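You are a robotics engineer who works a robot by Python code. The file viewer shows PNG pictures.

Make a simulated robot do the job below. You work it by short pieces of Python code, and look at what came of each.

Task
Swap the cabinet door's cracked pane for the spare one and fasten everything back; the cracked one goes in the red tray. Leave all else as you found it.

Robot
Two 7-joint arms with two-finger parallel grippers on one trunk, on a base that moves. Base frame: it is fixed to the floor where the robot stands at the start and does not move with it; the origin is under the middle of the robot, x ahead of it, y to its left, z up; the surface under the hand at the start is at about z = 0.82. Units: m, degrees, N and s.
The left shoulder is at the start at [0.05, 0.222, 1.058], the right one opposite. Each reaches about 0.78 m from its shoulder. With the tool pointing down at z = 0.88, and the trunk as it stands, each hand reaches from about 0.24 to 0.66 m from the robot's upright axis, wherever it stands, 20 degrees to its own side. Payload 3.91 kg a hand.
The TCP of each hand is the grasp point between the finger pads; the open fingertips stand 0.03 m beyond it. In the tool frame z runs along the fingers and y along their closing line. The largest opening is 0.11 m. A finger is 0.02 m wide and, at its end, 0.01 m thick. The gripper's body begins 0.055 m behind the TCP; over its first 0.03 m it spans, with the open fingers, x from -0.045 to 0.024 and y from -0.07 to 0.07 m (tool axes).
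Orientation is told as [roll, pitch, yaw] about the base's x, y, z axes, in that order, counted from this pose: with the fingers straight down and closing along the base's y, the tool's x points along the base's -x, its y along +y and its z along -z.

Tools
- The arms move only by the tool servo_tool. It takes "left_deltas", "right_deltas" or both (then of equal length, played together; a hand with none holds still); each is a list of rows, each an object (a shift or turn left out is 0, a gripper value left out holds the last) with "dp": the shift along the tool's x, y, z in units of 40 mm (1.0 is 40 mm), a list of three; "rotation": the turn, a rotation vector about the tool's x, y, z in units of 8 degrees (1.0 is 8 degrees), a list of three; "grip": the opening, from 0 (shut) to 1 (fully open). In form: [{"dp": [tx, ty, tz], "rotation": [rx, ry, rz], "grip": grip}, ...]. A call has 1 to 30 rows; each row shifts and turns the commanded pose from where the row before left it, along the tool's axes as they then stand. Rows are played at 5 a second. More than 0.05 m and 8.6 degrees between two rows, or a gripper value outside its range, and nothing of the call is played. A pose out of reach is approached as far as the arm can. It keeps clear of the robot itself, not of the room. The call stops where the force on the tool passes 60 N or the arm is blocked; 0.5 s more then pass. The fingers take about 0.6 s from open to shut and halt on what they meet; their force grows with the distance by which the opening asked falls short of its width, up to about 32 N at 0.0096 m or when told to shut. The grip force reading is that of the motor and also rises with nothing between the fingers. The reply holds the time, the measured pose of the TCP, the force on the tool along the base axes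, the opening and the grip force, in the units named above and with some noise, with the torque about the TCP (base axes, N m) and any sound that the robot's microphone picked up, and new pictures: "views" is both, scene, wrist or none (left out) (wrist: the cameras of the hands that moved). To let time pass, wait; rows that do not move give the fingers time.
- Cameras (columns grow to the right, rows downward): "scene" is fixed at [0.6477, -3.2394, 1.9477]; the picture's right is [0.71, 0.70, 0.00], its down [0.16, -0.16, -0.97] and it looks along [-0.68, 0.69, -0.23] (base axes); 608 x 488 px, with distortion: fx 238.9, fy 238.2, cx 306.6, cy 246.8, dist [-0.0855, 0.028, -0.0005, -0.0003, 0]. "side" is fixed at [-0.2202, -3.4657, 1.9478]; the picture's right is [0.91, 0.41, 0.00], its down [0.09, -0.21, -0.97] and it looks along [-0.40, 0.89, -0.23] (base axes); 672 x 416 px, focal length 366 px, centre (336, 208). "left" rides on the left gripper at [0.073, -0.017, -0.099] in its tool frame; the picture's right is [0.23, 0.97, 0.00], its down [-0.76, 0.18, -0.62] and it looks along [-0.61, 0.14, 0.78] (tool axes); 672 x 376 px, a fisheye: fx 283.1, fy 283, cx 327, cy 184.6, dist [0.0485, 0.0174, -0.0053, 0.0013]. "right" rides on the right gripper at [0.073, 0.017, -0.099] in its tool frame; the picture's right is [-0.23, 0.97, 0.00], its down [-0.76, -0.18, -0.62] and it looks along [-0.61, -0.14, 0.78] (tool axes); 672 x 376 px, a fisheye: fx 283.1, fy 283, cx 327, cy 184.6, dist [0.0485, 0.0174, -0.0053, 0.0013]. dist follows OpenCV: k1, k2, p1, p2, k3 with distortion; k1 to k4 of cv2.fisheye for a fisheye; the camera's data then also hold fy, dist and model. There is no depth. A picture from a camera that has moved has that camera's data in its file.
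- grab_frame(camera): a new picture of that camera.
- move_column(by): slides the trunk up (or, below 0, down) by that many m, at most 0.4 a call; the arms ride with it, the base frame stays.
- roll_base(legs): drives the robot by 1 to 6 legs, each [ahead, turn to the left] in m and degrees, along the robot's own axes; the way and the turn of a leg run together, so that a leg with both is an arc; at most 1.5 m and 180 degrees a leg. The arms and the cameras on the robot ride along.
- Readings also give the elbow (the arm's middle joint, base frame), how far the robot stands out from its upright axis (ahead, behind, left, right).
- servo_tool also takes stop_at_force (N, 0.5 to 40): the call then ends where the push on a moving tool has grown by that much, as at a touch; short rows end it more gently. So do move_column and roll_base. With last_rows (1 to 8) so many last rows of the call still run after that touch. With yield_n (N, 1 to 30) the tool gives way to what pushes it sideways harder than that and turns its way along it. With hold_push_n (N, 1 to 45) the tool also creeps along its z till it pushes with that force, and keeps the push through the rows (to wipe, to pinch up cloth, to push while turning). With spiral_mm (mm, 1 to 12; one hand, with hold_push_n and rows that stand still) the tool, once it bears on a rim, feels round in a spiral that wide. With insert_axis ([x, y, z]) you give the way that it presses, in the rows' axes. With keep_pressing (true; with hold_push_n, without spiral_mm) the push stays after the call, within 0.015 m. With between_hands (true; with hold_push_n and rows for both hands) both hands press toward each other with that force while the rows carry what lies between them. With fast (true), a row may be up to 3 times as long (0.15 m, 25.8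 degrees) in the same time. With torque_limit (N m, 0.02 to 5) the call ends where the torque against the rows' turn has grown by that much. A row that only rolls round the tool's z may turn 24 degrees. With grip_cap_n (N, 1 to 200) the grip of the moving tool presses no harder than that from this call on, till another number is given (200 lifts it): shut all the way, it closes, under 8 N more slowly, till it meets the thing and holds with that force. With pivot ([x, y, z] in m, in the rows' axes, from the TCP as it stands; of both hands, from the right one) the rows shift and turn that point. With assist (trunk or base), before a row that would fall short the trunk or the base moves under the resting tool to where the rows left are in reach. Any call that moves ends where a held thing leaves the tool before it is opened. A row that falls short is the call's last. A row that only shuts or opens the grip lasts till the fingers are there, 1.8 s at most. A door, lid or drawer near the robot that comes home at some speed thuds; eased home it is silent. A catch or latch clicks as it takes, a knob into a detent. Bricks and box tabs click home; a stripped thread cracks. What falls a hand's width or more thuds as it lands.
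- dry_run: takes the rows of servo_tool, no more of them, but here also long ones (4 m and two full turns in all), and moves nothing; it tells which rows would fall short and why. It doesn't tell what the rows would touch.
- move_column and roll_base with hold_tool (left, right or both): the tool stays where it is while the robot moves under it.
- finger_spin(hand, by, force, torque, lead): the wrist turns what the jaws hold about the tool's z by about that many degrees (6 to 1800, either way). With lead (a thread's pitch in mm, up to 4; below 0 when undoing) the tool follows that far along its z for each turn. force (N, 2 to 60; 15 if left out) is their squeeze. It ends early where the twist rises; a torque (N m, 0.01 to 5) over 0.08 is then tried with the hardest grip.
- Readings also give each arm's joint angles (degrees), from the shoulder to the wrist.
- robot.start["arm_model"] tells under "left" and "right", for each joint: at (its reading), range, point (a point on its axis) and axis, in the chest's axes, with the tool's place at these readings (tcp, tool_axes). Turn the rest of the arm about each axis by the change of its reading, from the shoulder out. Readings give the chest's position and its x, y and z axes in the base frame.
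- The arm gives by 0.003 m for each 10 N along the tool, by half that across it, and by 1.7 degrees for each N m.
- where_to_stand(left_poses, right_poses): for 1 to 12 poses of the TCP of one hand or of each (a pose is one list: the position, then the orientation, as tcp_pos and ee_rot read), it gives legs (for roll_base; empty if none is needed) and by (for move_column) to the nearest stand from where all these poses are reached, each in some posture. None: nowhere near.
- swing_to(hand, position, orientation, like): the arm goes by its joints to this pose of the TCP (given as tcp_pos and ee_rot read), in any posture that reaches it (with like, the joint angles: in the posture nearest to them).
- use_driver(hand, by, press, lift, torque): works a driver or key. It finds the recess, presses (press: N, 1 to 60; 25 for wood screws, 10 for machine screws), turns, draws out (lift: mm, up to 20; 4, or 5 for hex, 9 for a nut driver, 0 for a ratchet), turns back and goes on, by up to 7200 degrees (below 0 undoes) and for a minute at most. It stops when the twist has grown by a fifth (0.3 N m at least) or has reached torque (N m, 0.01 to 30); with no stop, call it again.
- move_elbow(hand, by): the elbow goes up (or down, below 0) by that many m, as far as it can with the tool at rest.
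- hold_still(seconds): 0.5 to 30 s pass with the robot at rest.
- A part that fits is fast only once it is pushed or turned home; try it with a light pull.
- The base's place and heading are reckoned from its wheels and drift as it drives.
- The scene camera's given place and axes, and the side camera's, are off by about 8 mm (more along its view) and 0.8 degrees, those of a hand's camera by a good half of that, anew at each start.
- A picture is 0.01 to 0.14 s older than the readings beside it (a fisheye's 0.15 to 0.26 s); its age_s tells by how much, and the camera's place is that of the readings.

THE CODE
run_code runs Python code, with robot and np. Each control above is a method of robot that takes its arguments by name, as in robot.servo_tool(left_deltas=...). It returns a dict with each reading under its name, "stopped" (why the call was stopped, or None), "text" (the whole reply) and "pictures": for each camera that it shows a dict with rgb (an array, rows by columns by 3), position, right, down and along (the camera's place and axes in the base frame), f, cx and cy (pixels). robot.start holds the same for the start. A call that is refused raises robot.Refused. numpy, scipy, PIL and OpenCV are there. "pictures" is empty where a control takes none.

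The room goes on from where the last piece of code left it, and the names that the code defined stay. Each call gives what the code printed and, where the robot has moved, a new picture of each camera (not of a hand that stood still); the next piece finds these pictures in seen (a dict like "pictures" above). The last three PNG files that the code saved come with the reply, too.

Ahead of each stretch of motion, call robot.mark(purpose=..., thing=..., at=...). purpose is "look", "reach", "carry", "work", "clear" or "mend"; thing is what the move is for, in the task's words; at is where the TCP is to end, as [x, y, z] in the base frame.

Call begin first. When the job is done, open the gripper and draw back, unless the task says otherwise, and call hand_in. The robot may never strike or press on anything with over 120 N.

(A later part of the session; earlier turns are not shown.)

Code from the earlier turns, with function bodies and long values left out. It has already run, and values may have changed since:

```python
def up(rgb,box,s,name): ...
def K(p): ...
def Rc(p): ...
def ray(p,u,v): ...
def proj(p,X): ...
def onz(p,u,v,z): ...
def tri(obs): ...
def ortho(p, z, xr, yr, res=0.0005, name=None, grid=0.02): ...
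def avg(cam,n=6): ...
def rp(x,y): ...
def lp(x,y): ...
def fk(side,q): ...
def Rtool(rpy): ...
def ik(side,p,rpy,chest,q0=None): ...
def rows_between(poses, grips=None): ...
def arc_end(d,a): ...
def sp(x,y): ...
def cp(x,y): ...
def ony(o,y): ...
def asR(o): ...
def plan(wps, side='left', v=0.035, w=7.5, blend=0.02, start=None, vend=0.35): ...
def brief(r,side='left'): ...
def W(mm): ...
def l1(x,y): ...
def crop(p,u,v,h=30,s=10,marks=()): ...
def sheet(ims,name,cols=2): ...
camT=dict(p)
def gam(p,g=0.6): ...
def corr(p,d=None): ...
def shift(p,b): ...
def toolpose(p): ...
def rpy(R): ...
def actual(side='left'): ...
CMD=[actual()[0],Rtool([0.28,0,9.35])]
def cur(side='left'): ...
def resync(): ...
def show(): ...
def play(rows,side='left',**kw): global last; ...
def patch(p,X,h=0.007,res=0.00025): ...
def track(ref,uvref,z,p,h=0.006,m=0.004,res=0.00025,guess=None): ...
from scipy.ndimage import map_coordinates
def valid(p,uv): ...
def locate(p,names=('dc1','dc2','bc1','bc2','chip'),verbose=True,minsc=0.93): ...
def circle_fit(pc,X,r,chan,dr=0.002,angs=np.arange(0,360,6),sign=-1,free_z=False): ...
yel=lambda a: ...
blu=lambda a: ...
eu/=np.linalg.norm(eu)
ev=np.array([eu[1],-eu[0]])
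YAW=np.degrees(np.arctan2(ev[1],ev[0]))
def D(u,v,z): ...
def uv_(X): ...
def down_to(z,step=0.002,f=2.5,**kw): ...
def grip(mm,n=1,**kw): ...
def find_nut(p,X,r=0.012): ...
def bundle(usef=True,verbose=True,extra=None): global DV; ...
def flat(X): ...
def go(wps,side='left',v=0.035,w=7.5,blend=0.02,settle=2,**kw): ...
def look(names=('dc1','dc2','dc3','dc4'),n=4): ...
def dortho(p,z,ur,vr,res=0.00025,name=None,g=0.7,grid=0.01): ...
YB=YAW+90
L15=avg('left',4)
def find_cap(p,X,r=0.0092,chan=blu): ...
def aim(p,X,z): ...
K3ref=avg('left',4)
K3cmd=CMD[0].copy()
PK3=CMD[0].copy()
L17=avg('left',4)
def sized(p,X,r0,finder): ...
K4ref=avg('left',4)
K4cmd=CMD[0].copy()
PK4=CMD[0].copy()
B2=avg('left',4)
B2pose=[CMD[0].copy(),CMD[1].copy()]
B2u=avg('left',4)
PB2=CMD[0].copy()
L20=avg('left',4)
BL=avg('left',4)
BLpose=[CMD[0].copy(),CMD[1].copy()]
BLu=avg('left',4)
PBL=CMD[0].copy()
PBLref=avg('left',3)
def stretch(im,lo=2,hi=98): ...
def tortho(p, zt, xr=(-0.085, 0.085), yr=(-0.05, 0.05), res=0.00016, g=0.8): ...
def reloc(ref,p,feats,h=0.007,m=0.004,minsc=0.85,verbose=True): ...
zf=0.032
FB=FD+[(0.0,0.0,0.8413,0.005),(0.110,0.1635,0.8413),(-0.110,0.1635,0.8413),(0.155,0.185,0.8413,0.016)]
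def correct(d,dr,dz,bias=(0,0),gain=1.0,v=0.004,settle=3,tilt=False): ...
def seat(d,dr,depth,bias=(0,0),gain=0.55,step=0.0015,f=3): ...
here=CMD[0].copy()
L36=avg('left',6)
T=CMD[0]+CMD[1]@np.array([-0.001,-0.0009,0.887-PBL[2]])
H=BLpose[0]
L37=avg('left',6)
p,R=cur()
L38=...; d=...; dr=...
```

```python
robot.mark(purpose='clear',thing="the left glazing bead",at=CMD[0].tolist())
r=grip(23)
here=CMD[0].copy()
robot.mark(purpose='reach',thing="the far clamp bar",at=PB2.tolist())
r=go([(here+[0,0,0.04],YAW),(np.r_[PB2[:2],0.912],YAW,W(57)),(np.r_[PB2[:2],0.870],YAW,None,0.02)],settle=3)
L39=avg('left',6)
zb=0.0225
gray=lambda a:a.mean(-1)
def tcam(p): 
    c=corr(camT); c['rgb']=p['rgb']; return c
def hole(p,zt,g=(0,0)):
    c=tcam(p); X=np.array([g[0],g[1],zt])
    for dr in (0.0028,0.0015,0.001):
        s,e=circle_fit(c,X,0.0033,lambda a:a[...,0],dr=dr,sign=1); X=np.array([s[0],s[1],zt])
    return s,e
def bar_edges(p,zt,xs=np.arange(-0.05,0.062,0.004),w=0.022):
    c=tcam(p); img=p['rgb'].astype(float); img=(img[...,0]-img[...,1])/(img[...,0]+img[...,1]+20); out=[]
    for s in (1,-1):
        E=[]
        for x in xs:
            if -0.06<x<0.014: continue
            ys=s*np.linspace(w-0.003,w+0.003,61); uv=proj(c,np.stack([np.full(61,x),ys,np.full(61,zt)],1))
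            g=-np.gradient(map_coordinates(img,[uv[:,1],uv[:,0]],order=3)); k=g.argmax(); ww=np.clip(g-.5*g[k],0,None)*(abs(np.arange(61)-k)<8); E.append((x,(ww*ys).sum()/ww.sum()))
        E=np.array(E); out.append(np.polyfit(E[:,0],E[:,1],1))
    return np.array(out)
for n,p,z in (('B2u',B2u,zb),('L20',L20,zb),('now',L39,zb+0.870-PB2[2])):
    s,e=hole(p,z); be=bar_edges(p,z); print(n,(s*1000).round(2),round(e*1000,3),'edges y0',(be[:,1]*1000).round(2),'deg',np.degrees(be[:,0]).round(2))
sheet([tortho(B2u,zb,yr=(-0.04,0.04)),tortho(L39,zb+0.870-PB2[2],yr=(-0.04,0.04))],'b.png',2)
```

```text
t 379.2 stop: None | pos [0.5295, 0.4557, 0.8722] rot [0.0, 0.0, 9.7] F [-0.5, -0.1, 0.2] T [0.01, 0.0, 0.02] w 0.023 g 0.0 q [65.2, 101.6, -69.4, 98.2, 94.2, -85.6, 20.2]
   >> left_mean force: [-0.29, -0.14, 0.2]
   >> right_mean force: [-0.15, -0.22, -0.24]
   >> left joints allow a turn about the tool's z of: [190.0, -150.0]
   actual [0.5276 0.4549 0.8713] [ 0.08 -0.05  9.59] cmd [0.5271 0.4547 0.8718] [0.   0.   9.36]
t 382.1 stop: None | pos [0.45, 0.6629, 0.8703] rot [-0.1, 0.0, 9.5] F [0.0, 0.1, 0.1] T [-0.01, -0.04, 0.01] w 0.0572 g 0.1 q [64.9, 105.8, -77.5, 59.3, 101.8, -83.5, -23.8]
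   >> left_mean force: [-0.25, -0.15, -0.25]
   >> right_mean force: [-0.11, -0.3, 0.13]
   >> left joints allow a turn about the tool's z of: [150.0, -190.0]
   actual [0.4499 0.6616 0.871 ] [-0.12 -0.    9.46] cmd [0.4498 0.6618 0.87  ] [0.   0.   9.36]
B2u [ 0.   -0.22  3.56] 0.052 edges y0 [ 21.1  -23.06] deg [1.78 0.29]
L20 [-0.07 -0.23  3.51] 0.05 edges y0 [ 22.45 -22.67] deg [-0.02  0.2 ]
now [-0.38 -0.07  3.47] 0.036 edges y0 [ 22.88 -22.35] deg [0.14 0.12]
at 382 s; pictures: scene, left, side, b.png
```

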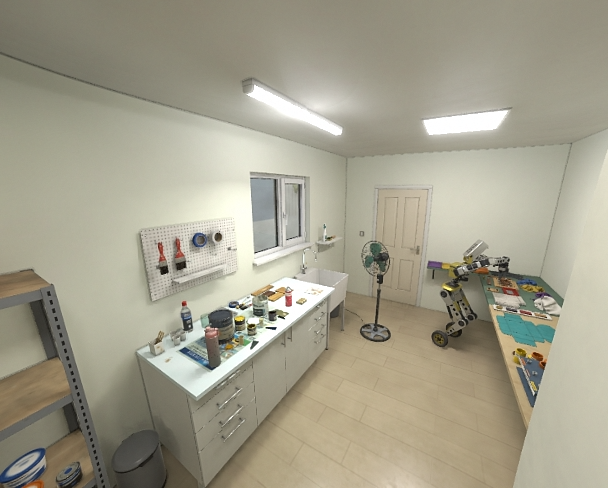

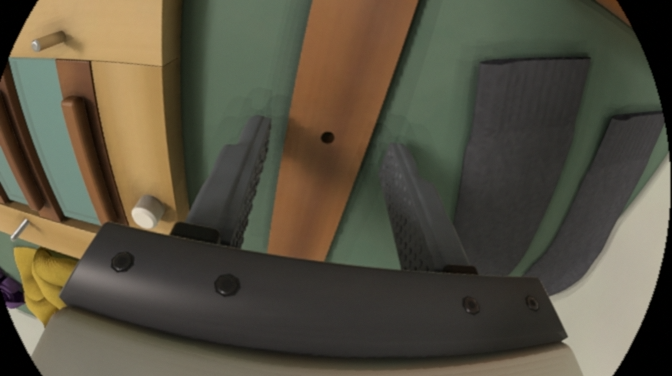

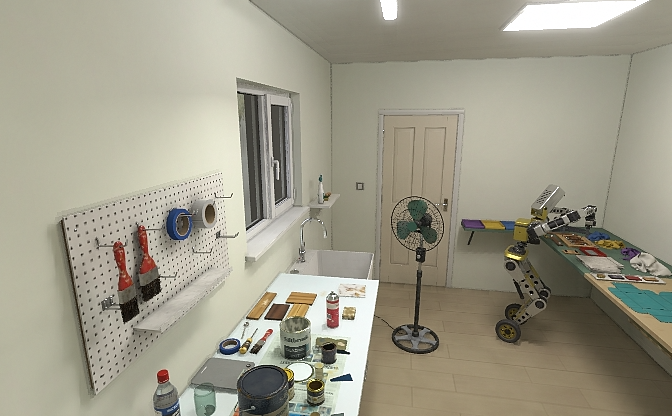

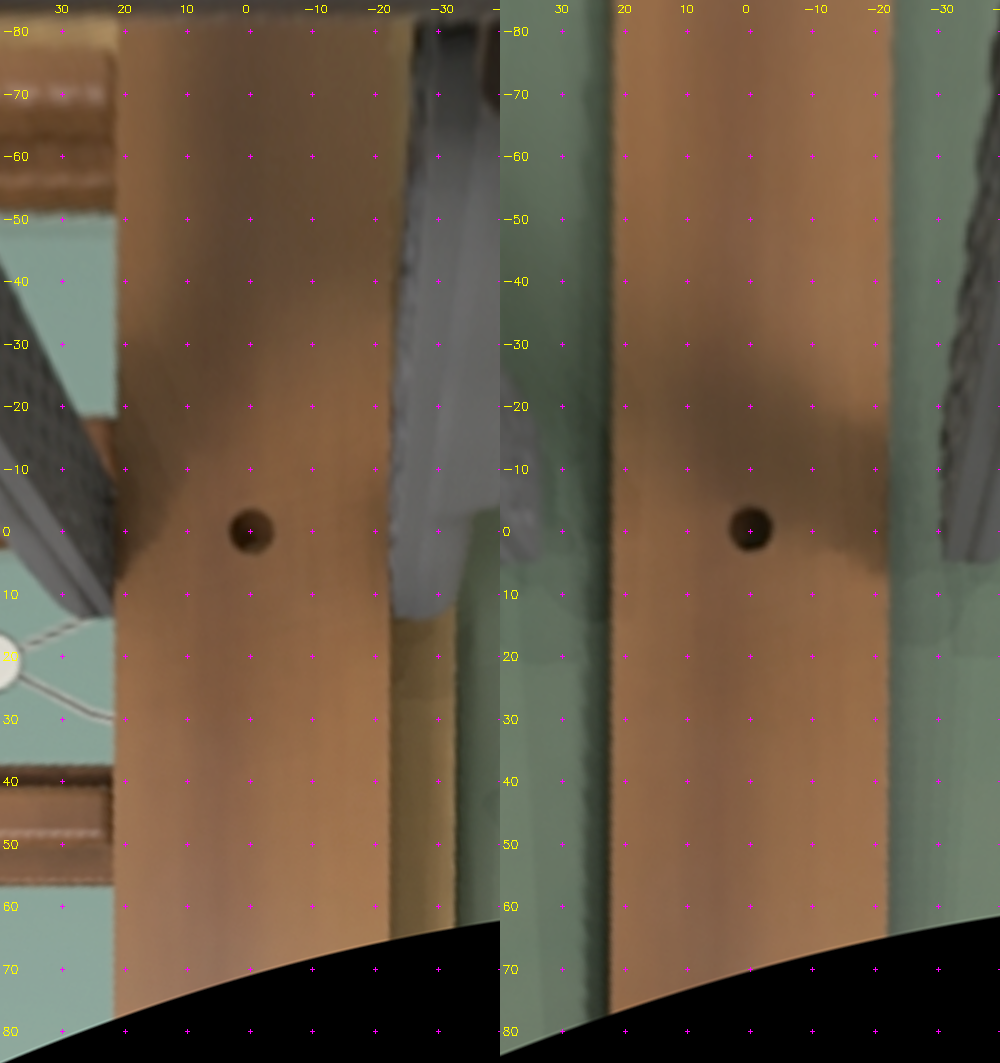

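```python
T=CMD[0]+CMD[1]@np.array([-0.0002,0.0001,0.870-PB2[2]])
r=go([(T,YAW,W(53),0.008)],settle=0)
r=grip(0,1)
H=B2pose[0]
robot.mark(purpose='carry',thing="the far clamp bar",at=H.tolist())
wps=[(T+[0,0,0.012],YAW,None,0.012),(T+[0,0,0.07],YAW+2),(np.r_[H[:2],0.923],YB-3),(np.r_[H[:2],0.901],B2pose[1],None,0.01)]
print(robot.dry_run(left_deltas=plan(wps))['text'])
r=go(wps,settle=3)
L40=avg('left',6)
FF=[(0.0,0.0,0.8413,0.005),(0.0,0.0,0.865,0.005),(-0.110,0.0,0.8413),(0.110,0.0,0.8413),(-0.110,0,0.858,0.005),(-0.100,0.0135,0.841,0.005),(-0.1135,0.035,0.850,0.008),(0.1135,0.129,0.850,0.008),(0,-0.088,0.8297,0.008),(-0.109,-0.0888,0.843,0.012),(0.109,-0.0885,0.843,0.012),(0.1,-0.138,0.835,0.015)]
d,dr=reloc(B2u,L40,FF); reloc(B2,B2u,FF); d,dr=reloc(B2,L40,FF)
print(hole(L40,zb),hole(B2u,zb))
sheet([tortho(B2u,zb,yr=(-0.05,0.05)),tortho(L40,zb,yr=(-0.05,0.05))],'b.png',2)
```

```text
t 383.3 stop: None | pos [0.4511, 0.6616, 0.8519] rot [-0.1, 0.1, 9.6] F [0.0, 0.6, 0.0] T [-0.02, -0.03, 0.03] w 0.054 g 0.1 q [64.8, 105.2, -81.0, 59.2, 103.6, -80.4, -23.9]
   >> left joints allow a turn about the tool's z of: [150.0, -190.0]
   actual [0.4493 0.6611 0.8535] [-0.07  0.11  9.53] cmd [0.45   0.662  0.8521] [0.   0.   9.36]
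t 384.3 stop: None | pos [0.4512, 0.6615, 0.8517] rot [0.0, 0.1, 9.5] F [-0.4, 1.0, 0.1] T [0.0, -0.02, 0.0] w 0.0434 g 32.7 q [64.8, 105.2, -81.0, 59.3, 103.6, -80.3, -23.8]
   >> left_mean force: [-0.44, -0.27, 0.11]
   >> right_mean force: [-0.21, 0.27, 0.0]
   >> left joints allow a turn about the tool's z of: [150.0, -190.0]
   actual [0.4494 0.6609 0.8534] [-0.04  0.12  9.53] cmd [0.45   0.662  0.8521] [0.   0.   9.36]
every row is in reach
t 388.6 stop: None | pos [0.6153, 0.4304, 0.9011] rot [0.0, -0.2, 99.5] F [0.1, 0.2, -0.4] T [-0.02, -0.03, -0.02] w 0.0434 g 32.0 q [65.0, 81.5, -54.6, 80.5, 84.4, -99.9, 110.0]
   >> left_mean force: [0.01, 0.05, -0.73]
   >> right_mean force: [-0.07, 0.32, -0.14]
   >> left joints allow a turn about the tool's z of: [280.0, -60.0]
   actual [0.6146 0.4313 0.9017] [ 1.000e-02 -2.000e-01  9.944e+01] cmd [0.615  0.4304 0.901 ] [ 0.    0.   99.31]
   tip minus ref: du 0.42 dv -0.20 dz -1.82 mm, rot [-0.03  0.05 -0.04] res [0.3 0.1 0.1 0.2 0.  0.5 0.2] [((0, 0), 0.98), ((0, 0), 0.99), ((-110, 0), 0.99), ((-110, 0), 0.99), ((-100, 14), 1.0), ((-114, 35), 0.99), ((0, -88), 1.0)]
   tip minus ref: du -0.10 dv -0.36 dz 30.29 mm, rot [ 0.05  0.05 -0.06] res [0.3 0.1 0.1] [((0, 0), 0.97), ((0, 0), 0.48), ((-100, 14), 1.0), ((0, -88), 1.0)]
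   tip minus ref: du 0.25 dv -0.65 dz 28.52 mm, rot [ 0.01  0.08 -0.12] res [0.3 0.1 0.3] [((0, 0), 0.97), ((0, 0), 0.48), ((-100, 14), 1.0), ((0, -88), 0.99)]
(array([-8.34939756e-05, -2.46042253e-04,  3.54858475e-03]), np.float64(4.3112583088133864e-05)) (array([ 1.48146894e-07, -2.18887357e-04,  3.55791290e-03]), np.float64(5.170600467769952e-05))
at 389 s; pictures: scene, left, side, b.png
```

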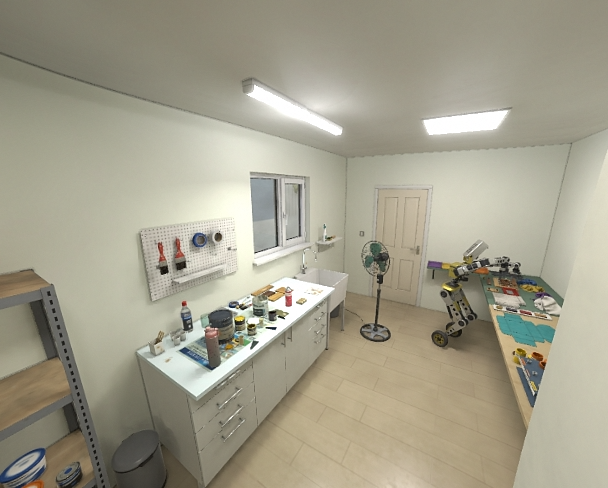

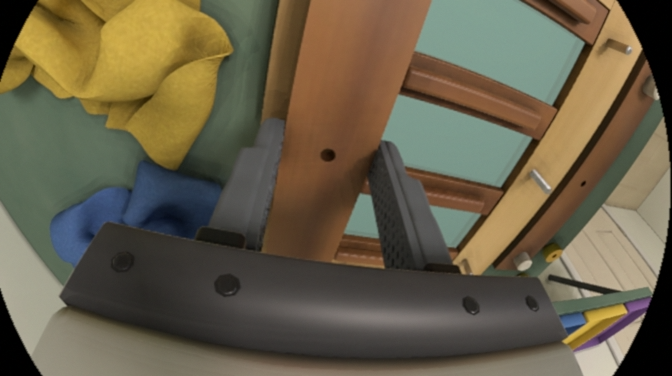

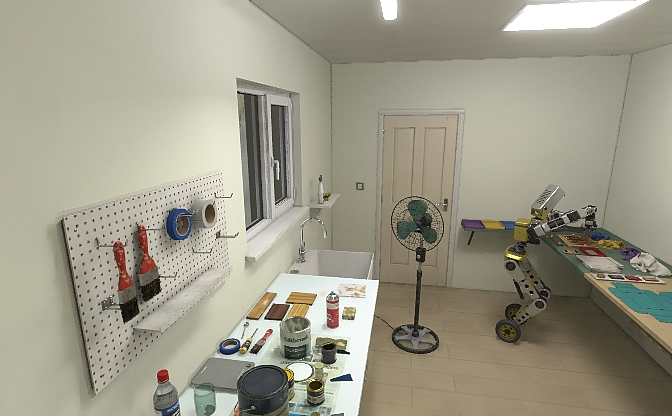

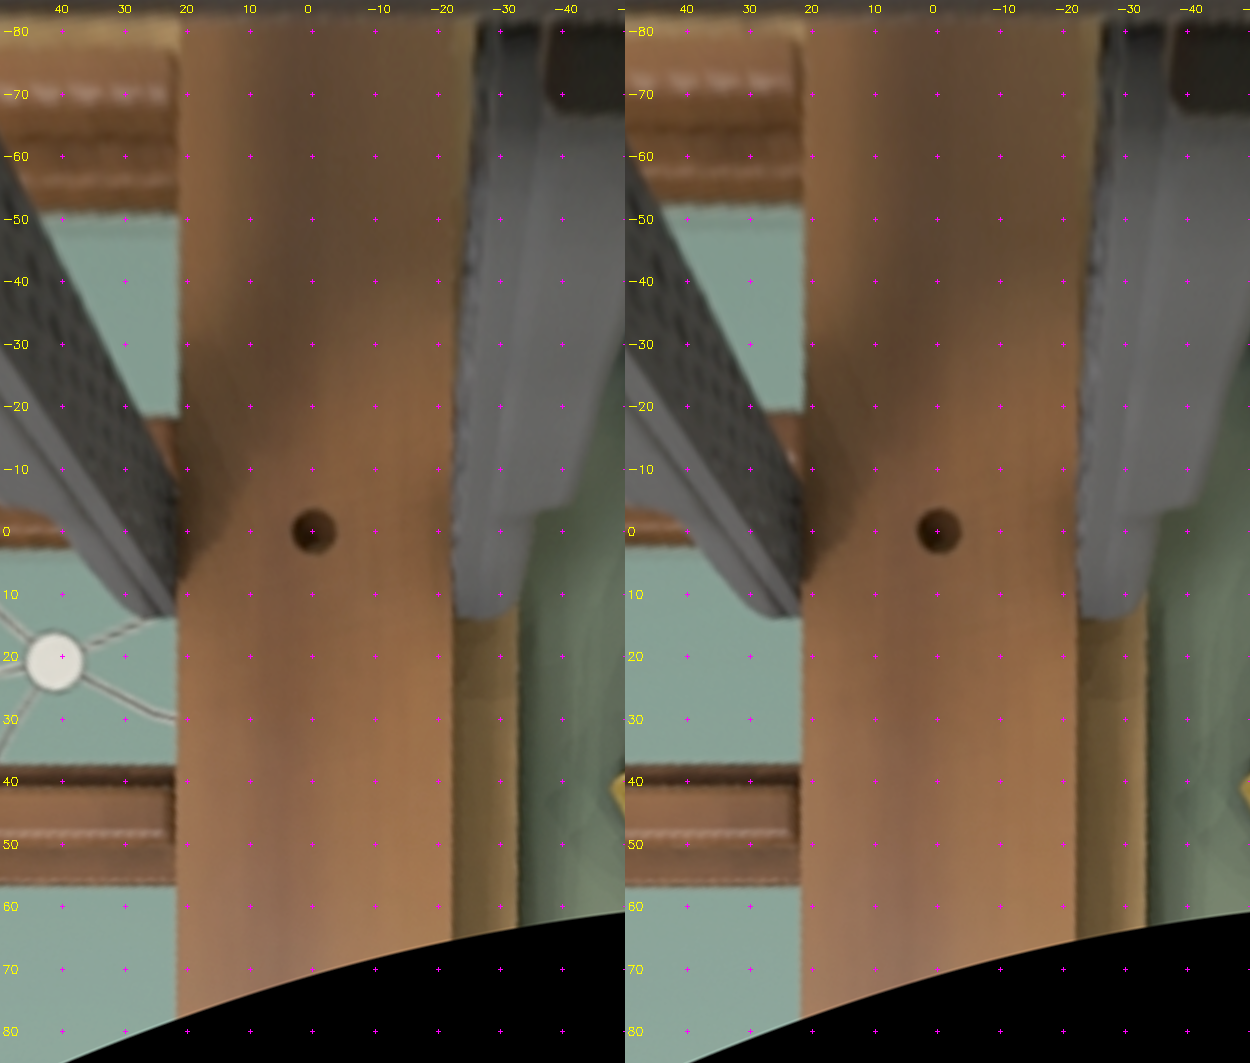

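```python
p,R=cur()
r=go([(p+np.r_[0.0008*ev-0.0001*eu,-0.002],R)],settle=2)
L41=avg('left',6); reloc(B2u,L41,FF); d,dr=reloc(B2,L41,FF)
if -0.3e-3<d[:2]@ev<0.0012 and abs(d[:2]@eu)<0.0009:
    r=seat(d*0,dr*0,0.029,step=0.002,f=4)
    L41=avg('left',6); d,dr=reloc(B2,L41,FF)
```

```text
t 389.3 stop: None | pos [0.6175, 0.4312, 0.8988] rot [0.0, -0.2, 99.5] F [0.3, -0.6, -1.3] T [-0.03, 0.0, -0.01] w 0.0434 g 31.6 q [64.7, 81.4, -54.7, 80.4, 84.4, -99.6, 110.1]
   >> left_mean force: [-0.18, 0.01, -0.8]
   >> right_mean force: [-0.22, -0.31, -0.18]
   >> left joints allow a turn about the tool's z of: [280.0, -60.0]
   actual [0.6158 0.4313 0.8996] [ 1.000e-02 -2.500e-01  9.941e+01] cmd [0.6158 0.4305 0.899 ] [ 0.    0.   99.31]
   tip minus ref: du -0.37 dv -0.16 dz -3.98 mm, rot [-0.01  0.03 -0.12] res [0.3 0.3 0.2 0.1 0.1 1.  0.1] [((0, 0), 0.98), ((0, 0), 0.98), ((-110, 0), 1.0), ((-110, 0), 0.99), ((-100, 14), 1.0), ((-114, 35), 0.97), ((0, -88), 1.0)]
   tip minus ref: du -0.58 dv -0.27 dz 26.27 mm, rot [ 0.04  0.09 -0.18] res [0.5 0.1 0.2] [((0, 0), 0.98), ((0, 0), 0.51), ((-100, 14), 1.0), ((0, -88), 1.0)]
t 393.1 stop: stopped in row 16 (left hand): the force on the tool changed by as much as was asked; the commanded pose now lies on the row's line, as far along as the tool got | pos [0.6167, 0.4309, 0.8727] rot [-0.1, 0.0, 99.4] F [-0.1, 0.1, 0.2] T [0.02, 0.03, 0.0] w 0.0434 g 32.1 q [61.2, 81.9, -56.0, 80.7, 85.3, -94.7, 110.1]
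   >> left joints allow a turn about the tool's z of: [280.0, -60.0]
   >> stopped in row 16 (left hand): the force on the tool changed by as much as was asked; the commanded pose now lies on the row's line, as far along as the tool got
   actual [0.6153 0.4309 0.8734] [-6.000e-02 -1.000e-02  9.957e+01] cmd [0.6153 0.4309 0.8734] [-6.000e-02 -1.000e-02  9.957e+01]
   tip minus ref: du -0.00 dv -0.03 dz -0.04 mm, rot [-0.19 -0.02 -0.03] res [0.2 0.1 0.2 0.1] [((0, 0), 0.99), ((0, 0), 1.0), ((-100, 14), 1.0), ((0, -88), 1.0)]
at 393 s; pictures: scene, left, side
```

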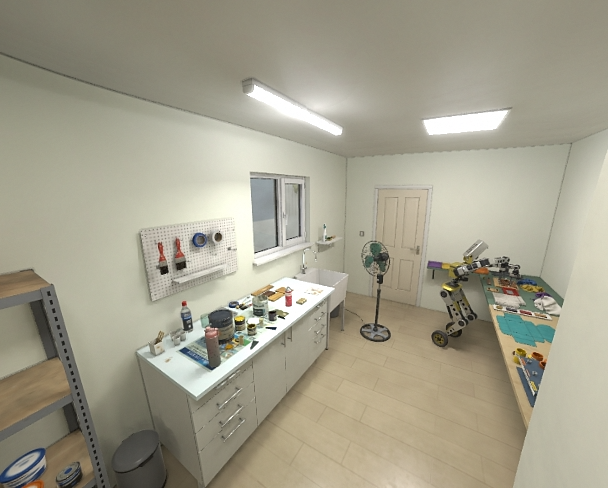

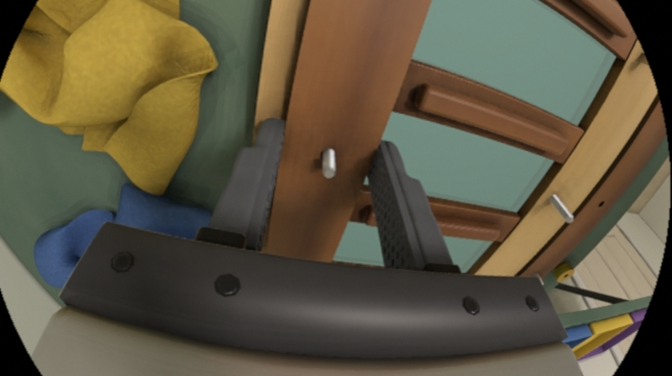

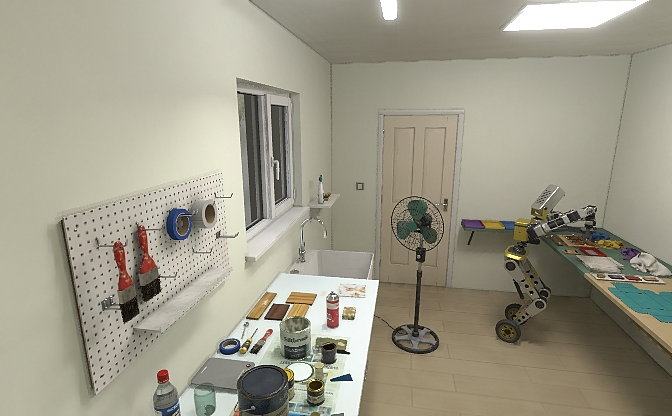

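```python
robot.mark(purpose='clear',thing="the far clamp bar",at=CMD[0].tolist())
r=grip(54)
here=CMD[0].copy()
robot.mark(purpose='reach',thing="the far bar's right cap",at=PK3.tolist())
r=go([(here+[0,0,0.04],YB),(np.r_[PK3[:2],0.913],YB,W(32)),(np.r_[PK3[:2],0.891],YB,None,0.02)],settle=3)
L42=avg('left',6); up(L42['rgb'],(0,0,672,376),2,'a.png')
def cap_in_tool(p,zt,g=(0,0),angs=None):
    c=tcam(p); X=np.array([g[0],g[1],zt])
    X,e=sized(c,X,0.00898,find_cap); return X,e
X,e=cap_in_tool(L42,0.891-0.854); print((X*1000).round(2),e)
print('refs',cap_in_tool(L15,0.0355),cap_in_tool(L17,0.0355))
```

```text
t 393.7 stop: None | pos [0.6167, 0.4309, 0.8727] rot [-0.1, 0.0, 99.4] F [-0.4, -0.3, 0.5] T [0.01, -0.01, -0.02] w 0.0534 g 0.0 q [61.2, 81.9, -56.0, 80.7, 85.3, -94.7, 110.1]
   >> left_mean force: [0.03, 0.02, -0.18]
   >> right_mean force: [0.15, -0.12, -0.05]
   >> left joints allow a turn about the tool's z of: [280.0, -60.0]
   actual [0.6154 0.4309 0.8734] [-4.000e-02 -1.000e-02  9.957e+01] cmd [0.6158 0.4305 0.8731] [ 0.    0.   99.31]
t 396.0 stop: None | pos [0.5815, 0.2708, 0.8909] rot [0.0, -0.1, 99.5] F [-0.7, 0.1, -0.2] T [0.05, -0.01, 0.0] w 0.0319 g 0.0 q [61.7, 74.7, -52.7, 106.8, 85.8, -101.6, 142.0]
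   >> left_mean force: [-0.07, 0.04, -0.26]
   >> right_mean force: [-0.02, -0.02, 0.29]
   >> left joints allow a turn about the tool's z of: [310.0, -30.0]
   actual [0.5811 0.272  0.8912] [-5.000e-02 -7.000e-02  9.965e+01] cmd [0.5799 0.2718 0.891 ] [ 0.    0.   99.36]
[-0.48 -0.48 37.75] 0.00010534382543468147
refs (array([ 0.00093168, -0.00162629,  0.03472075]), np.float64(5.8013944640014636e-05)) (array([ 0.00052851, -0.00158789,  0.03529595]), np.float64(7.707509865996238e-05))
at 396 s; pictures: scene, left, side, a.png
```

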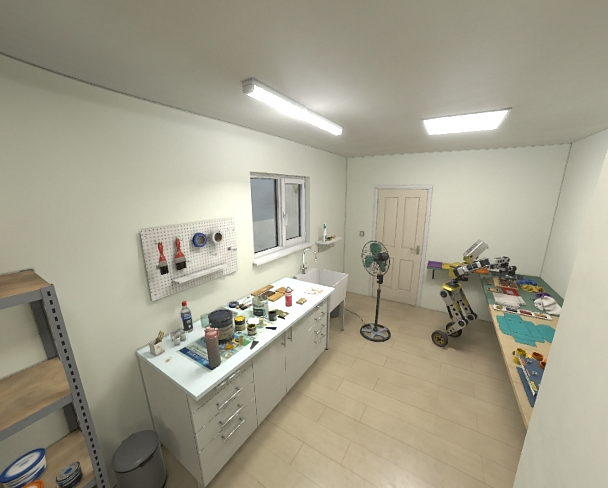

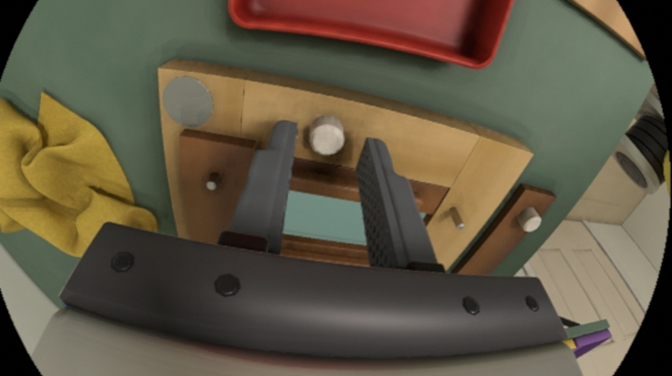

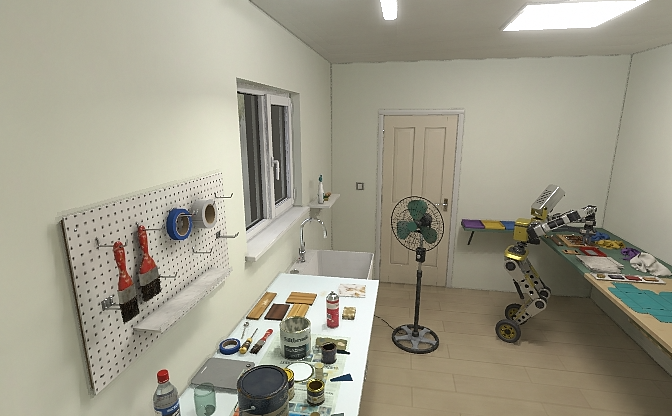

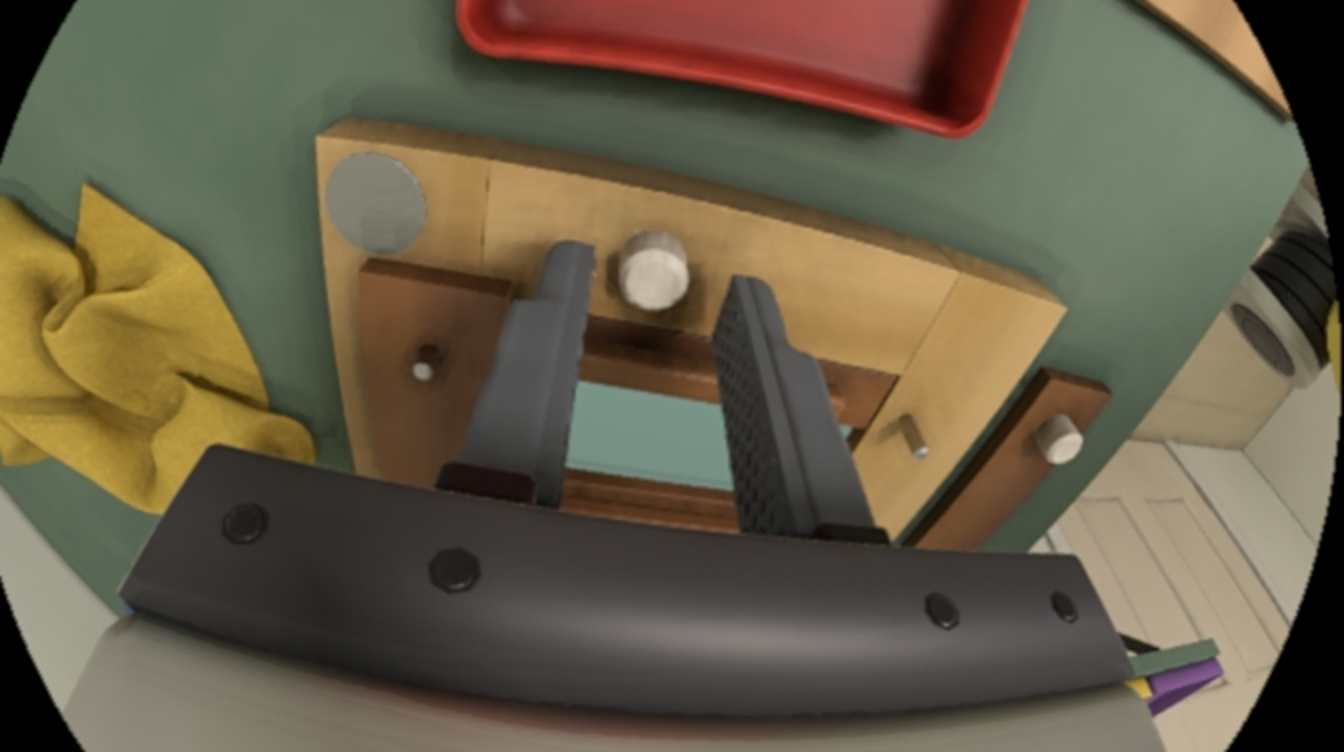

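```python
T=CMD[0]+CMD[1]@np.array([-0.0002,-0.0004,0.891-0.8735])
r=go([(T,YB,W(27),0.008)],settle=0)
r=grip(0,1)
H=K3cmd
robot.mark(purpose='carry',thing="the far bar's right cap",at=H.tolist())
r=go([(np.r_[T[:2],0.902],YB,None,0.02),(np.r_[H[:2],0.904],YB,None,0.025),(np.r_[H[:2],0.8945],YB,None,0.008)],settle=3,blend=0.008)
L43=avg('left',6)
FK3=[(-0.170,0.2017,0.8413),(-0.170,0.151,0.8413),(-0.170,0.0135,0.8413),(-0.1702,-0.0377,0.8413),(-0.110,0,0.8413),(-0.110,0,0.858,0.005),(-0.126,0.0135,0.841),(-0.1135,0.035,0.850,0.008),(-0.155,0.185,0.8413,0.016),(-0.109,-0.0888,0.843,0.012),(0,0,0.8413,0.005)]
d,dr=reloc(K3ref,L43,FK3)
def inhand(ref,p,zt,h=0.0075,m=0.003):
    a=tcam(ref); b=tcam(p); uv,sc,X=track(a,proj(a,np.array([0,0,zt])),zt,b,h=h,m=m,res=0.000125); print('   in hand minus ref (tool x,y) mm',(X[:2]*1000).round(2),round(float(sc),3)); return X
ih=inhand(K3ref,L43,0.0195)
sheet([tortho(K3ref,0.0195,xr=(-0.025,0.035),yr=(-0.03,0.03),res=0.0001),tortho(L43,0.0195,xr=(-0.025,0.035),yr=(-0.03,0.03),res=0.0001)],'b.png',2)
```

```text
t 397.4 stop: None | pos [0.5814, 0.2738, 0.8737] rot [0.0, -0.1, 99.5] F [0.8, -0.4, -0.2] T [0.01, 0.05, 0.03] w 0.027 g 0.0 q [59.5, 75.0, -53.6, 106.8, 84.6, -98.7, 141.7]
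   >> left joints allow a turn about the tool's z of: [310.0, -30.0]
   actual [0.5803 0.2724 0.8741] [-1.000e-02 -6.000e-02  9.963e+01] cmd [0.5803 0.2721 0.8735] [ 0.    0.   99.36]
t 398.0 stop: None | pos [0.5814, 0.2738, 0.8736] rot [0.0, -0.1, 99.5] F [0.4, 0.6, -0.4] T [0.0, 0.02, -0.02] w 0.0172 g 32.0 q [59.5, 75.0, -53.6, 106.8, 84.5, -98.7, 141.7]
   >> left_mean force: [0.24, -0.18, 0.2]
   >> right_mean force: [0.06, -0.27, -0.17]
   >> left joints allow a turn about the tool's z of: [310.0, -30.0]
   actual [0.5803 0.2725 0.874 ] [-1.000e-02 -6.000e-02  9.963e+01] cmd [0.5803 0.2721 0.8735] [ 0.    0.   99.36]
t 400.1 stop: None | pos [0.6343, 0.322, 0.8937] rot [0.0, -0.1, 99.5] F [0.6, 0.2, -0.7] T [-0.02, -0.01, 0.0] w 0.0172 g 32.1 q [67.2, 71.2, -55.7, 89.2, 82.3, -102.5, 127.7]
   >> left_mean force: [-0.05, -0.02, -0.13]
   >> right_mean force: [0.17, -0.29, 0.05]
   >> left joints allow a turn about the tool's z of: [300.0, -40.0]
   actual [0.633  0.3215 0.8936] [-6.000e-02 -3.000e-02  9.956e+01] cmd [0.6326 0.321  0.8945] [ 0.    0.   99.36]
   tip minus ref: du 0.74 dv -0.10 dz 11.61 mm, rot [ 0.05 -0.06  0.02] res [0.2 0.2 0.3 0.1 0.2 0.1 0.9 0.  0.1] [((-170, 151), 1.0), ((-170, 14), 1.0), ((-170, -38), 1.0), ((-110, 0), 0.99), ((-110, 0), 0.99), ((-126, 14), 0.99), ((-114, 35), 0.98), ((-155, 185), 0.98), ((-109, -89), 1.0)]
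   in hand minus ref (tool x,y) mm [1.37 0.18] 0.988
at 400 s; pictures: scene, left, side, b.png
```

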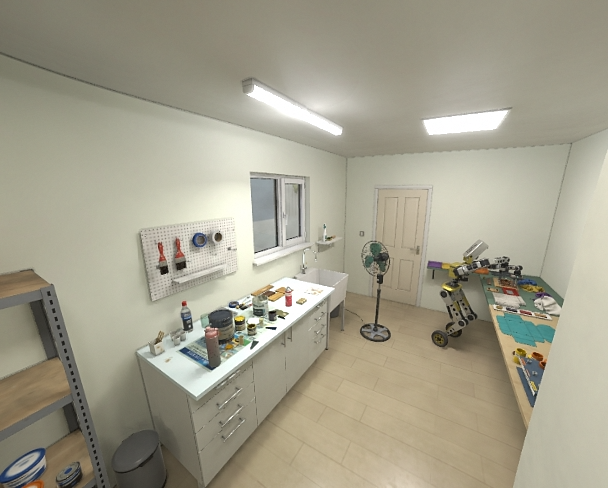

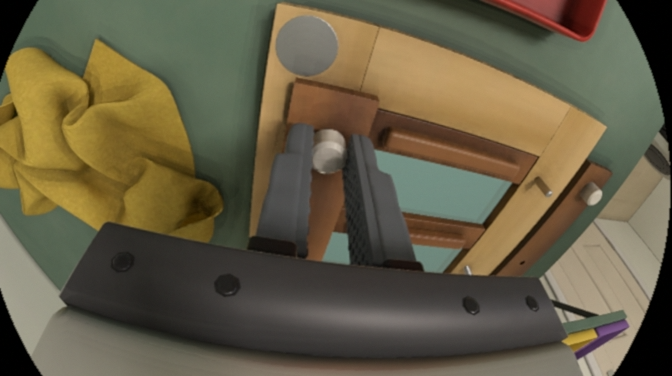

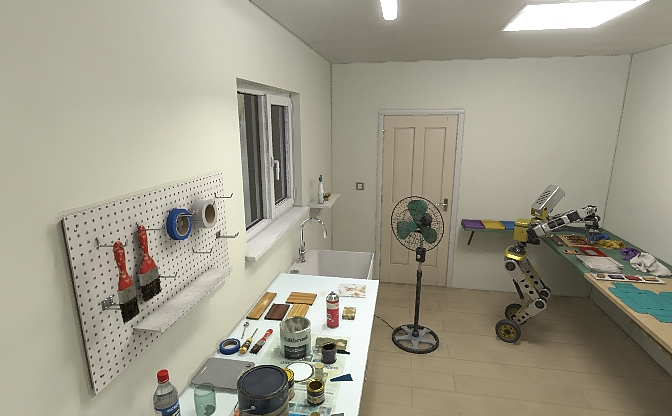

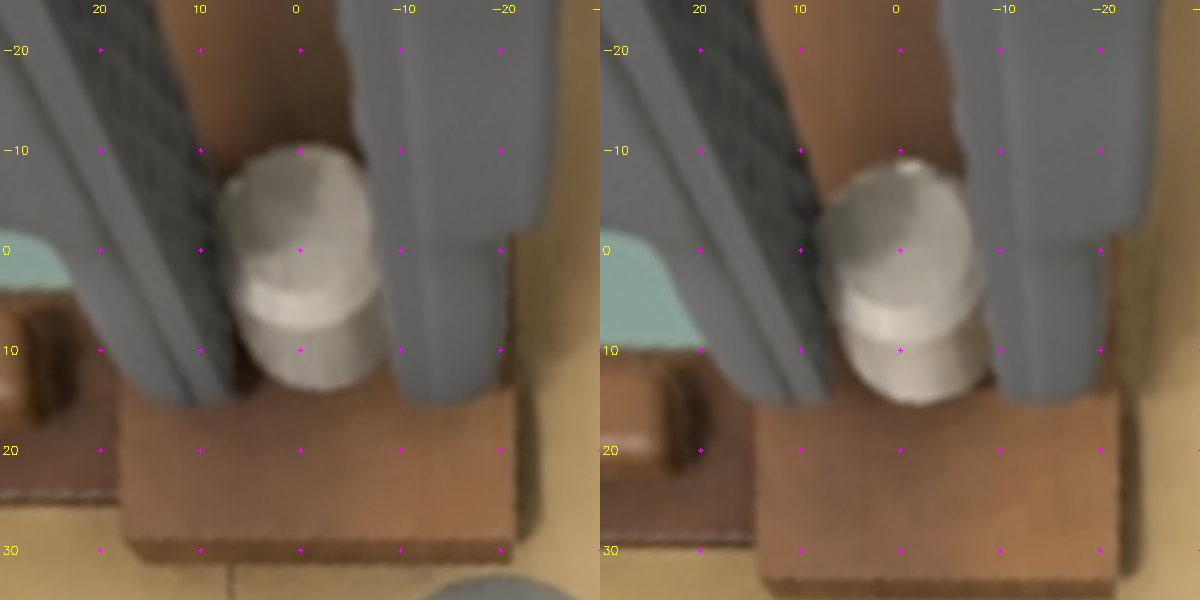

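```python
robot.mark(purpose='work',thing="press the right cap home on its pin",at=H.tolist())
r=seat(d*0,dr*0,0.017,step=0.0015,f=12)
L44=avg('left',6); d,dr=reloc(K3ref,L44,FK3); ih=inhand(K3ref,L44,0.0195)
sheet([tortho(K3ref,0.0195,xr=(-0.025,0.035),yr=(-0.03,0.03),res=0.0001),tortho(L44,0.0195,xr=(-0.025,0.035),yr=(-0.03,0.03),res=0.0001)],'b.png',2)
```

```text
t 403.4 stop: stopped in row 13 (left hand): the force on the tool changed by as much as was asked; the commanded pose now lies on the row's line, as far along as the tool got | pos [0.6342, 0.3223, 0.8827] rot [-0.1, -0.2, 99.6] F [0.2, 0.6, 2.7] T [-0.01, 0.02, -0.04] w 0.0172 g 31.9 q [65.7, 71.4, -55.9, 89.3, 82.0, -100.8, 127.7]
   >> left joints allow a turn about the tool's z of: [300.0, -40.0]
   >> heard: snap
   >> stopped in row 13 (left hand): the force on the tool changed by as much as was asked; the commanded pose now lies on the row's line, as far along as the tool got
   actual [0.6335 0.3223 0.8835] [-0.12 -0.12 99.52] cmd [0.6335 0.3223 0.8835] [-0.12 -0.12 99.52]
   tip minus ref: du 1.02 dv 0.04 dz 1.11 mm, rot [ 0.14 -0.09  0.06] res [0.2 0.1 0.2 0.1 0.  0.1 0.2 0.1 0.1] [((-170, 151), 1.0), ((-170, 14), 1.0), ((-170, -38), 1.0), ((-110, 0), 0.99), ((-110, 0), 0.99), ((-126, 14), 0.99), ((-114, 35), 0.99), ((-155, 185), 0.99), ((-109, -89), 1.0)]
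   in hand minus ref (tool x,y) mm [1.34 0.05] 0.99
at 403 s; pictures: scene, left, side, b.png
```

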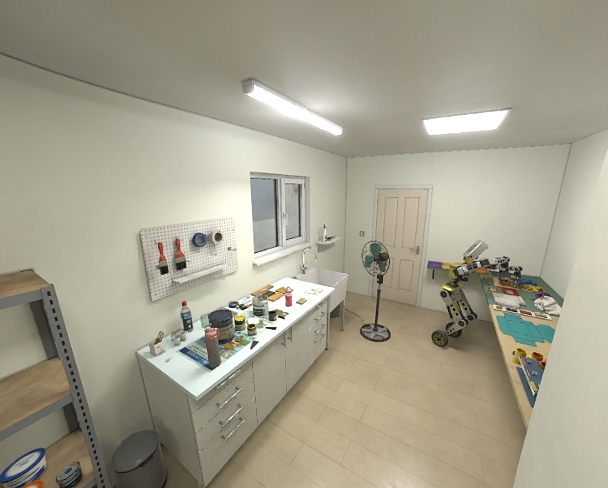

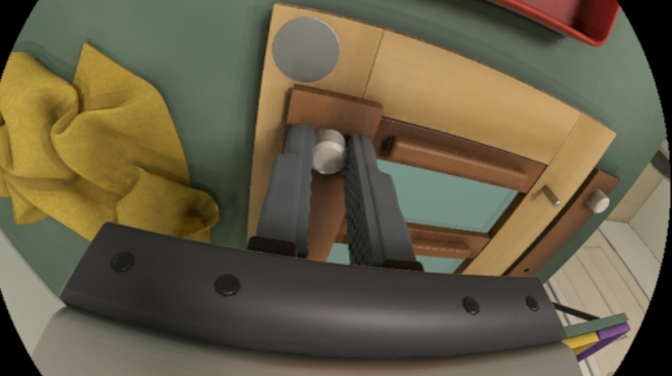

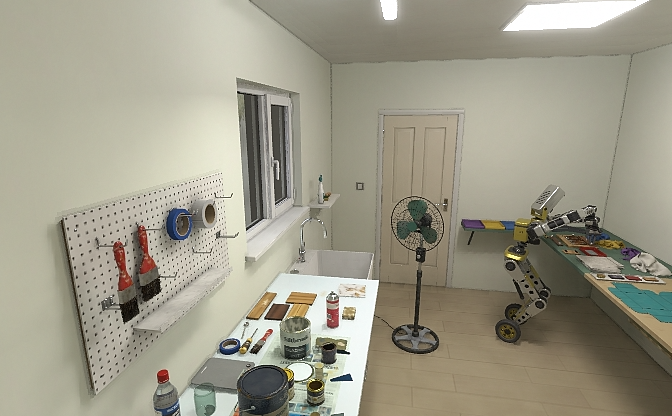

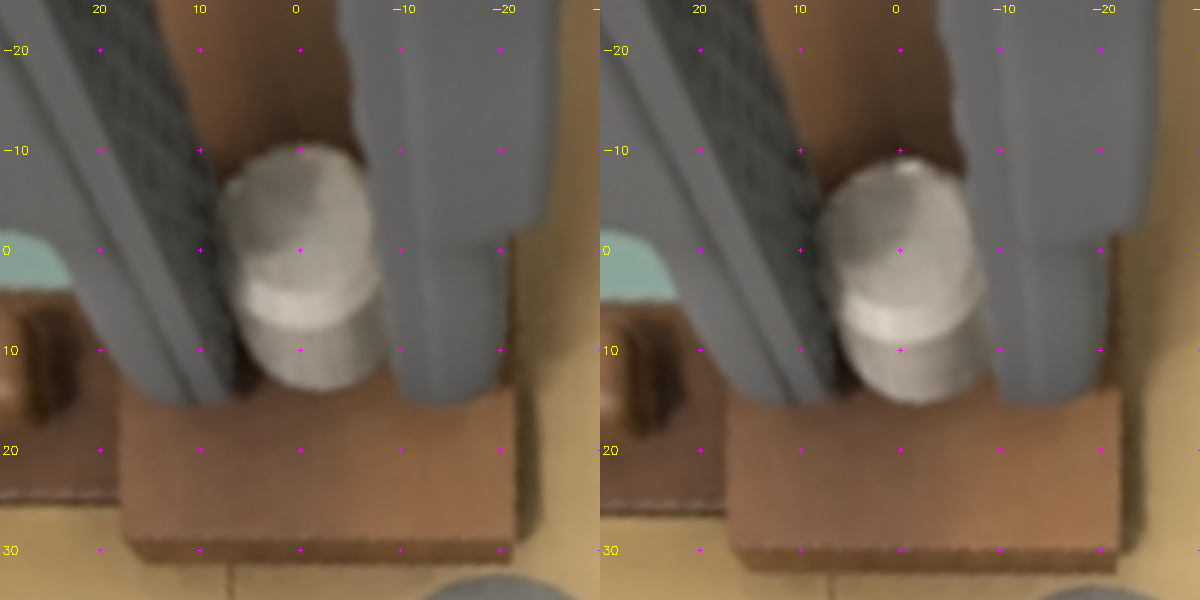

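```python
def tug(mm,f=5,step=0.3):
    p,R=cur(); n=max(1,int(round(mm/step)))
    r=play([{'dp':(R.T@np.array([0,0,mm/n/1000])/0.04).tolist()}]*n+[{}]*3,stop_at_force=f)
    if r['stopped']: CMD[0]=np.r_[p[:2],0.5*(CMD[0][2]+r['left_tcp_pos'][2])]; CMD[1]=R
    return r
robot.mark(purpose='work',thing="check the right cap with a light pull",at=(CMD[0]+[0,0,0.001]).tolist())
r=tug(1.5)
L45=avg('left',6); d,dr=reloc(K3ref,L45,FK3)
```

```text
t 405.1 stop: None | pos [0.6342, 0.3223, 0.8827] rot [0.0, -0.1, 99.6] F [0.2, 0.2, -2.5] T [-0.01, -0.02, -0.02] w 0.0172 g 31.7 q [65.7, 71.3, -55.8, 89.3, 82.0, -100.9, 127.6]
   >> left_mean force: [-0.33, 0.13, -2.4]
   >> right_mean force: [0.05, -0.29, -0.19]
   >> left joints allow a turn about the tool's z of: [300.0, -40.0]
   actual [0.6335 0.3224 0.8835] [-1.00e-02 -1.00e-01  9.95e+01] cmd [0.6326 0.321  0.8846] [ 0.    0.   99.36]
   tip minus ref: du 1.05 dv 0.04 dz 0.96 mm, rot [ 0.11 -0.03  0.04] res [0.2 0.2 0.2 0.1 0.1 0.2 0.2 0.1 0.1] [((-170, 151), 1.0), ((-170, 14), 1.0), ((-170, -38), 1.0), ((-110, 0), 1.0), ((-110, 0), 0.99), ((-126, 14), 0.99), ((-114, 35), 0.99), ((-155, 185), 0.99), ((-109, -89), 1.0)]
at 405 s; pictures: scene, side
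```

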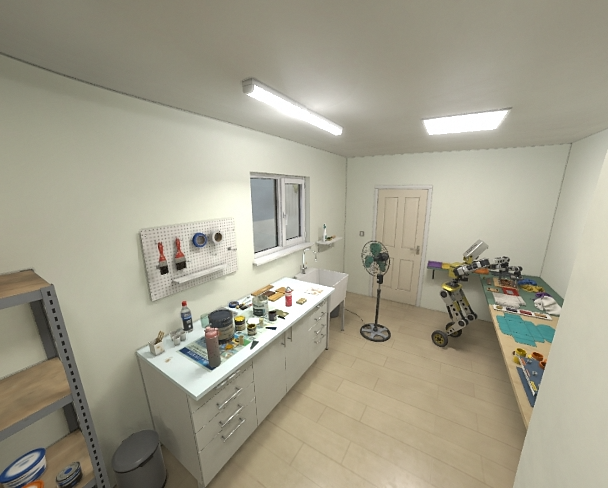

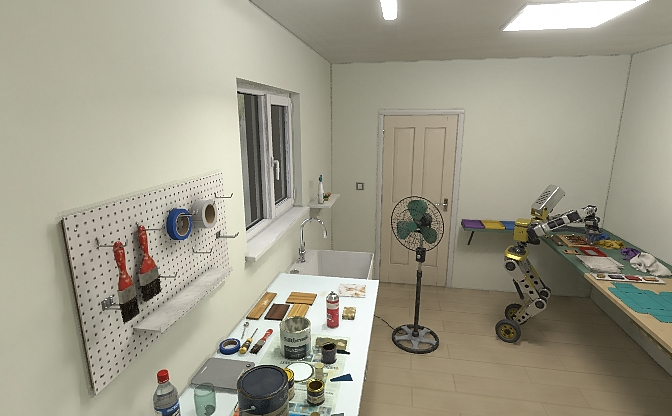

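```python
robot.mark(purpose='clear',thing="the far bar's right cap",at=CMD[0].tolist())
r=grip(31)
here=CMD[0].copy()
robot.mark(purpose='reach',thing="the far bar's left cap",at=PK4.tolist())
r=go([(here+[0,0,0.033],YB),(np.r_[PK4[:2],0.915],YB),(np.r_[PK4[:2],0.891],YB,None,0.02)],settle=3)
L46=avg('left',6)
X,e=cap_in_tool(L46,0.891-0.854); print((X*1000).round(2),e)
assert e<0.0003 and np.hypot(X[0],X[1])<0.004
T=CMD[0]+CMD[1]@np.array([X[0]*0.8,X[1]*0.8,X[2]-0.0198]); print(T)
r=go([(T,YB,W(27),0.008)],settle=0)
r=grip(0,1)
H=K4cmd
robot.mark(purpose='carry',thing="the far bar's left cap",at=H.tolist())
r=go([(np.r_[T[:2],0.902],YB,None,0.02),(np.r_[H[:2],0.904],YB,None,0.025),(np.r_[H[:2],0.8945],YB,None,0.008)],settle=3,blend=0.008)
L47=avg('left',6)
FK4=[(0.170,0.0135,0.8413),(0.1704,-0.0378,0.8413),(0.110,0,0.8413),(0.110,0,0.858,0.005),(0.126,0.0135,0.841),(0.100,0.0135,0.841,0.005),(0.1135,0.035,0.850,0.008),(0.109,-0.0885,0.843,0.012),(0,0,0.8413,0.005),(0.170,0.151,0.8413,0.005),(0.1,-0.138,0.835,0.015),(0.16,-0.138,0.835,0.015)]
d,dr=reloc(K4ref,L47,FK4); ih=inhand(K4ref,L47,0.0195)
sheet([tortho(K4ref,0.0195,xr=(-0.025,0.035),yr=(-0.03,0.03),res=0.0001),tortho(L47,0.0195,xr=(-0.025,0.035),yr=(-0.03,0.03),res=0.0001)],'b.png',2)
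```

```text
t 405.7 stop: None | pos [0.6344, 0.3227, 0.883] rot [0.0, -0.1, 99.6] F [0.8, 0.0, -0.4] T [0.01, 0.0, -0.02] w 0.0311 g 0.2 q [65.8, 71.3, -55.8, 89.2, 82.1, -101.0, 127.6]
   >> left_mean force: [0.02, -0.12, -0.81]
   >> right_mean force: [0.1, 0.22, 0.28]
   >> left joints allow a turn about the tool's z of: [300.0, -40.0]
   actual [0.6332 0.3228 0.8847] [-1.00e-01 -7.00e-02  9.96e+01] cmd [0.6326 0.321  0.8846] [ 0.    0.   99.36]
t 408.6 stop: None | pos [0.5311, 0.5715, 0.8888] rot [0.0, -0.1, 99.6] F [-0.5, -0.2, -1.0] T [0.0, 0.01, 0.0] w 0.0311 g 0.0 q [57.4, 99.5, -60.5, 72.0, 95.5, -89.0, 86.5]
   >> left_mean force: [-0.11, -0.38, -0.07]
   >> right_mean force: [-0.13, 0.21, 0.16]
   >> left joints allow a turn about the tool's z of: [250.0, -80.0]
   actual [0.5302 0.5709 0.89  ] [ 5.000e-02 -1.000e-02  9.954e+01] cmd [0.5308 0.5698 0.891 ] [ 0.    0.   99.36]
[-0.65 -0.83 36.13] 7.4750093398206e-05
[0.53139631 0.57040574 0.87467431]
t 409.8 stop: None | pos [0.5321, 0.5698, 0.8747] rot [0.0, -0.1, 99.6] F [0.5, 0.2, -0.6] T [0.0, -0.04, -0.01] w 0.0266 g 0.0 q [56.5, 99.3, -62.6, 71.9, 96.6, -86.1, 86.4]
   >> left joints allow a turn about the tool's z of: [250.0, -80.0]
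   actual [0.5292 0.5711 0.8754] [ 8.000e-02 -1.200e-01  9.956e+01] cmd [0.5314 0.5704 0.8747] [ 0.    0.   99.36]
t 410.3 stop: None | pos [0.532, 0.5698, 0.8746] rot [0.0, -0.1, 99.6] F [-0.4, -0.6, 0.0] T [-0.01, 0.0, -0.01] w 0.0169 g 31.7 q [56.4, 99.4, -62.6, 72.0, 96.6, -86.0, 86.5]
   >> left_mean force: [0.51, -0.16, -0.32]
   >> right_mean force: [-0.02, -0.18, 0.04]
   >> left joints allow a turn about the tool's z of: [250.0, -80.0]
   actual [0.5292 0.5711 0.8753] [ 7.000e-02 -1.300e-01  9.957e+01] cmd [0.5314 0.5704 0.8747] [ 0.    0.   99.36]
t 412.4 stop: None | pos [0.5985, 0.5393, 0.8942] rot [0.0, -0.1, 99.6] F [0.5, 0.6, 0.6] T [0.04, -0.01, -0.02] w 0.0169 g 32.2 q [60.7, 84.4, -50.3, 62.8, 82.5, -98.1, 89.7]
   >> left_mean force: [-0.15, -0.12, -0.38]
   >> right_mean force: [0.23, -0.08, 0.26]
   >> left joints allow a turn about the tool's z of: [260.0, -80.0]
   actual [0.5959 0.538  0.8944] [ 4.00e-02 -3.00e-02  9.96e+01] cmd [0.5973 0.5373 0.8945] [ 0.    0.   99.36]
   tip minus ref: du 0.53 dv -0.79 dz 11.42 mm, rot [ 0.04 -0.06  0.08] res [0.2 0.1 0.  0.5 0.1 0.  0.3 0.1 0.2 0.3 0.1 0.1] [((170, 14), 1.0), ((170, -38), 1.0), ((110, 0), 0.99), ((110, 0), 0.97), ((126, 14), 0.99), ((100, 14), 1.0), ((114, 35), 0.96), ((109, -88), 0.99), ((0, 0), 0.96), ((170, 151), 0.99), ((100, -138), 0.97), ((160, -138), 0.98)]
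   in hand minus ref (tool x,y) mm [1.15 0.06] 0.972
at 412 s; pictures: scene, left, side, b.png
```

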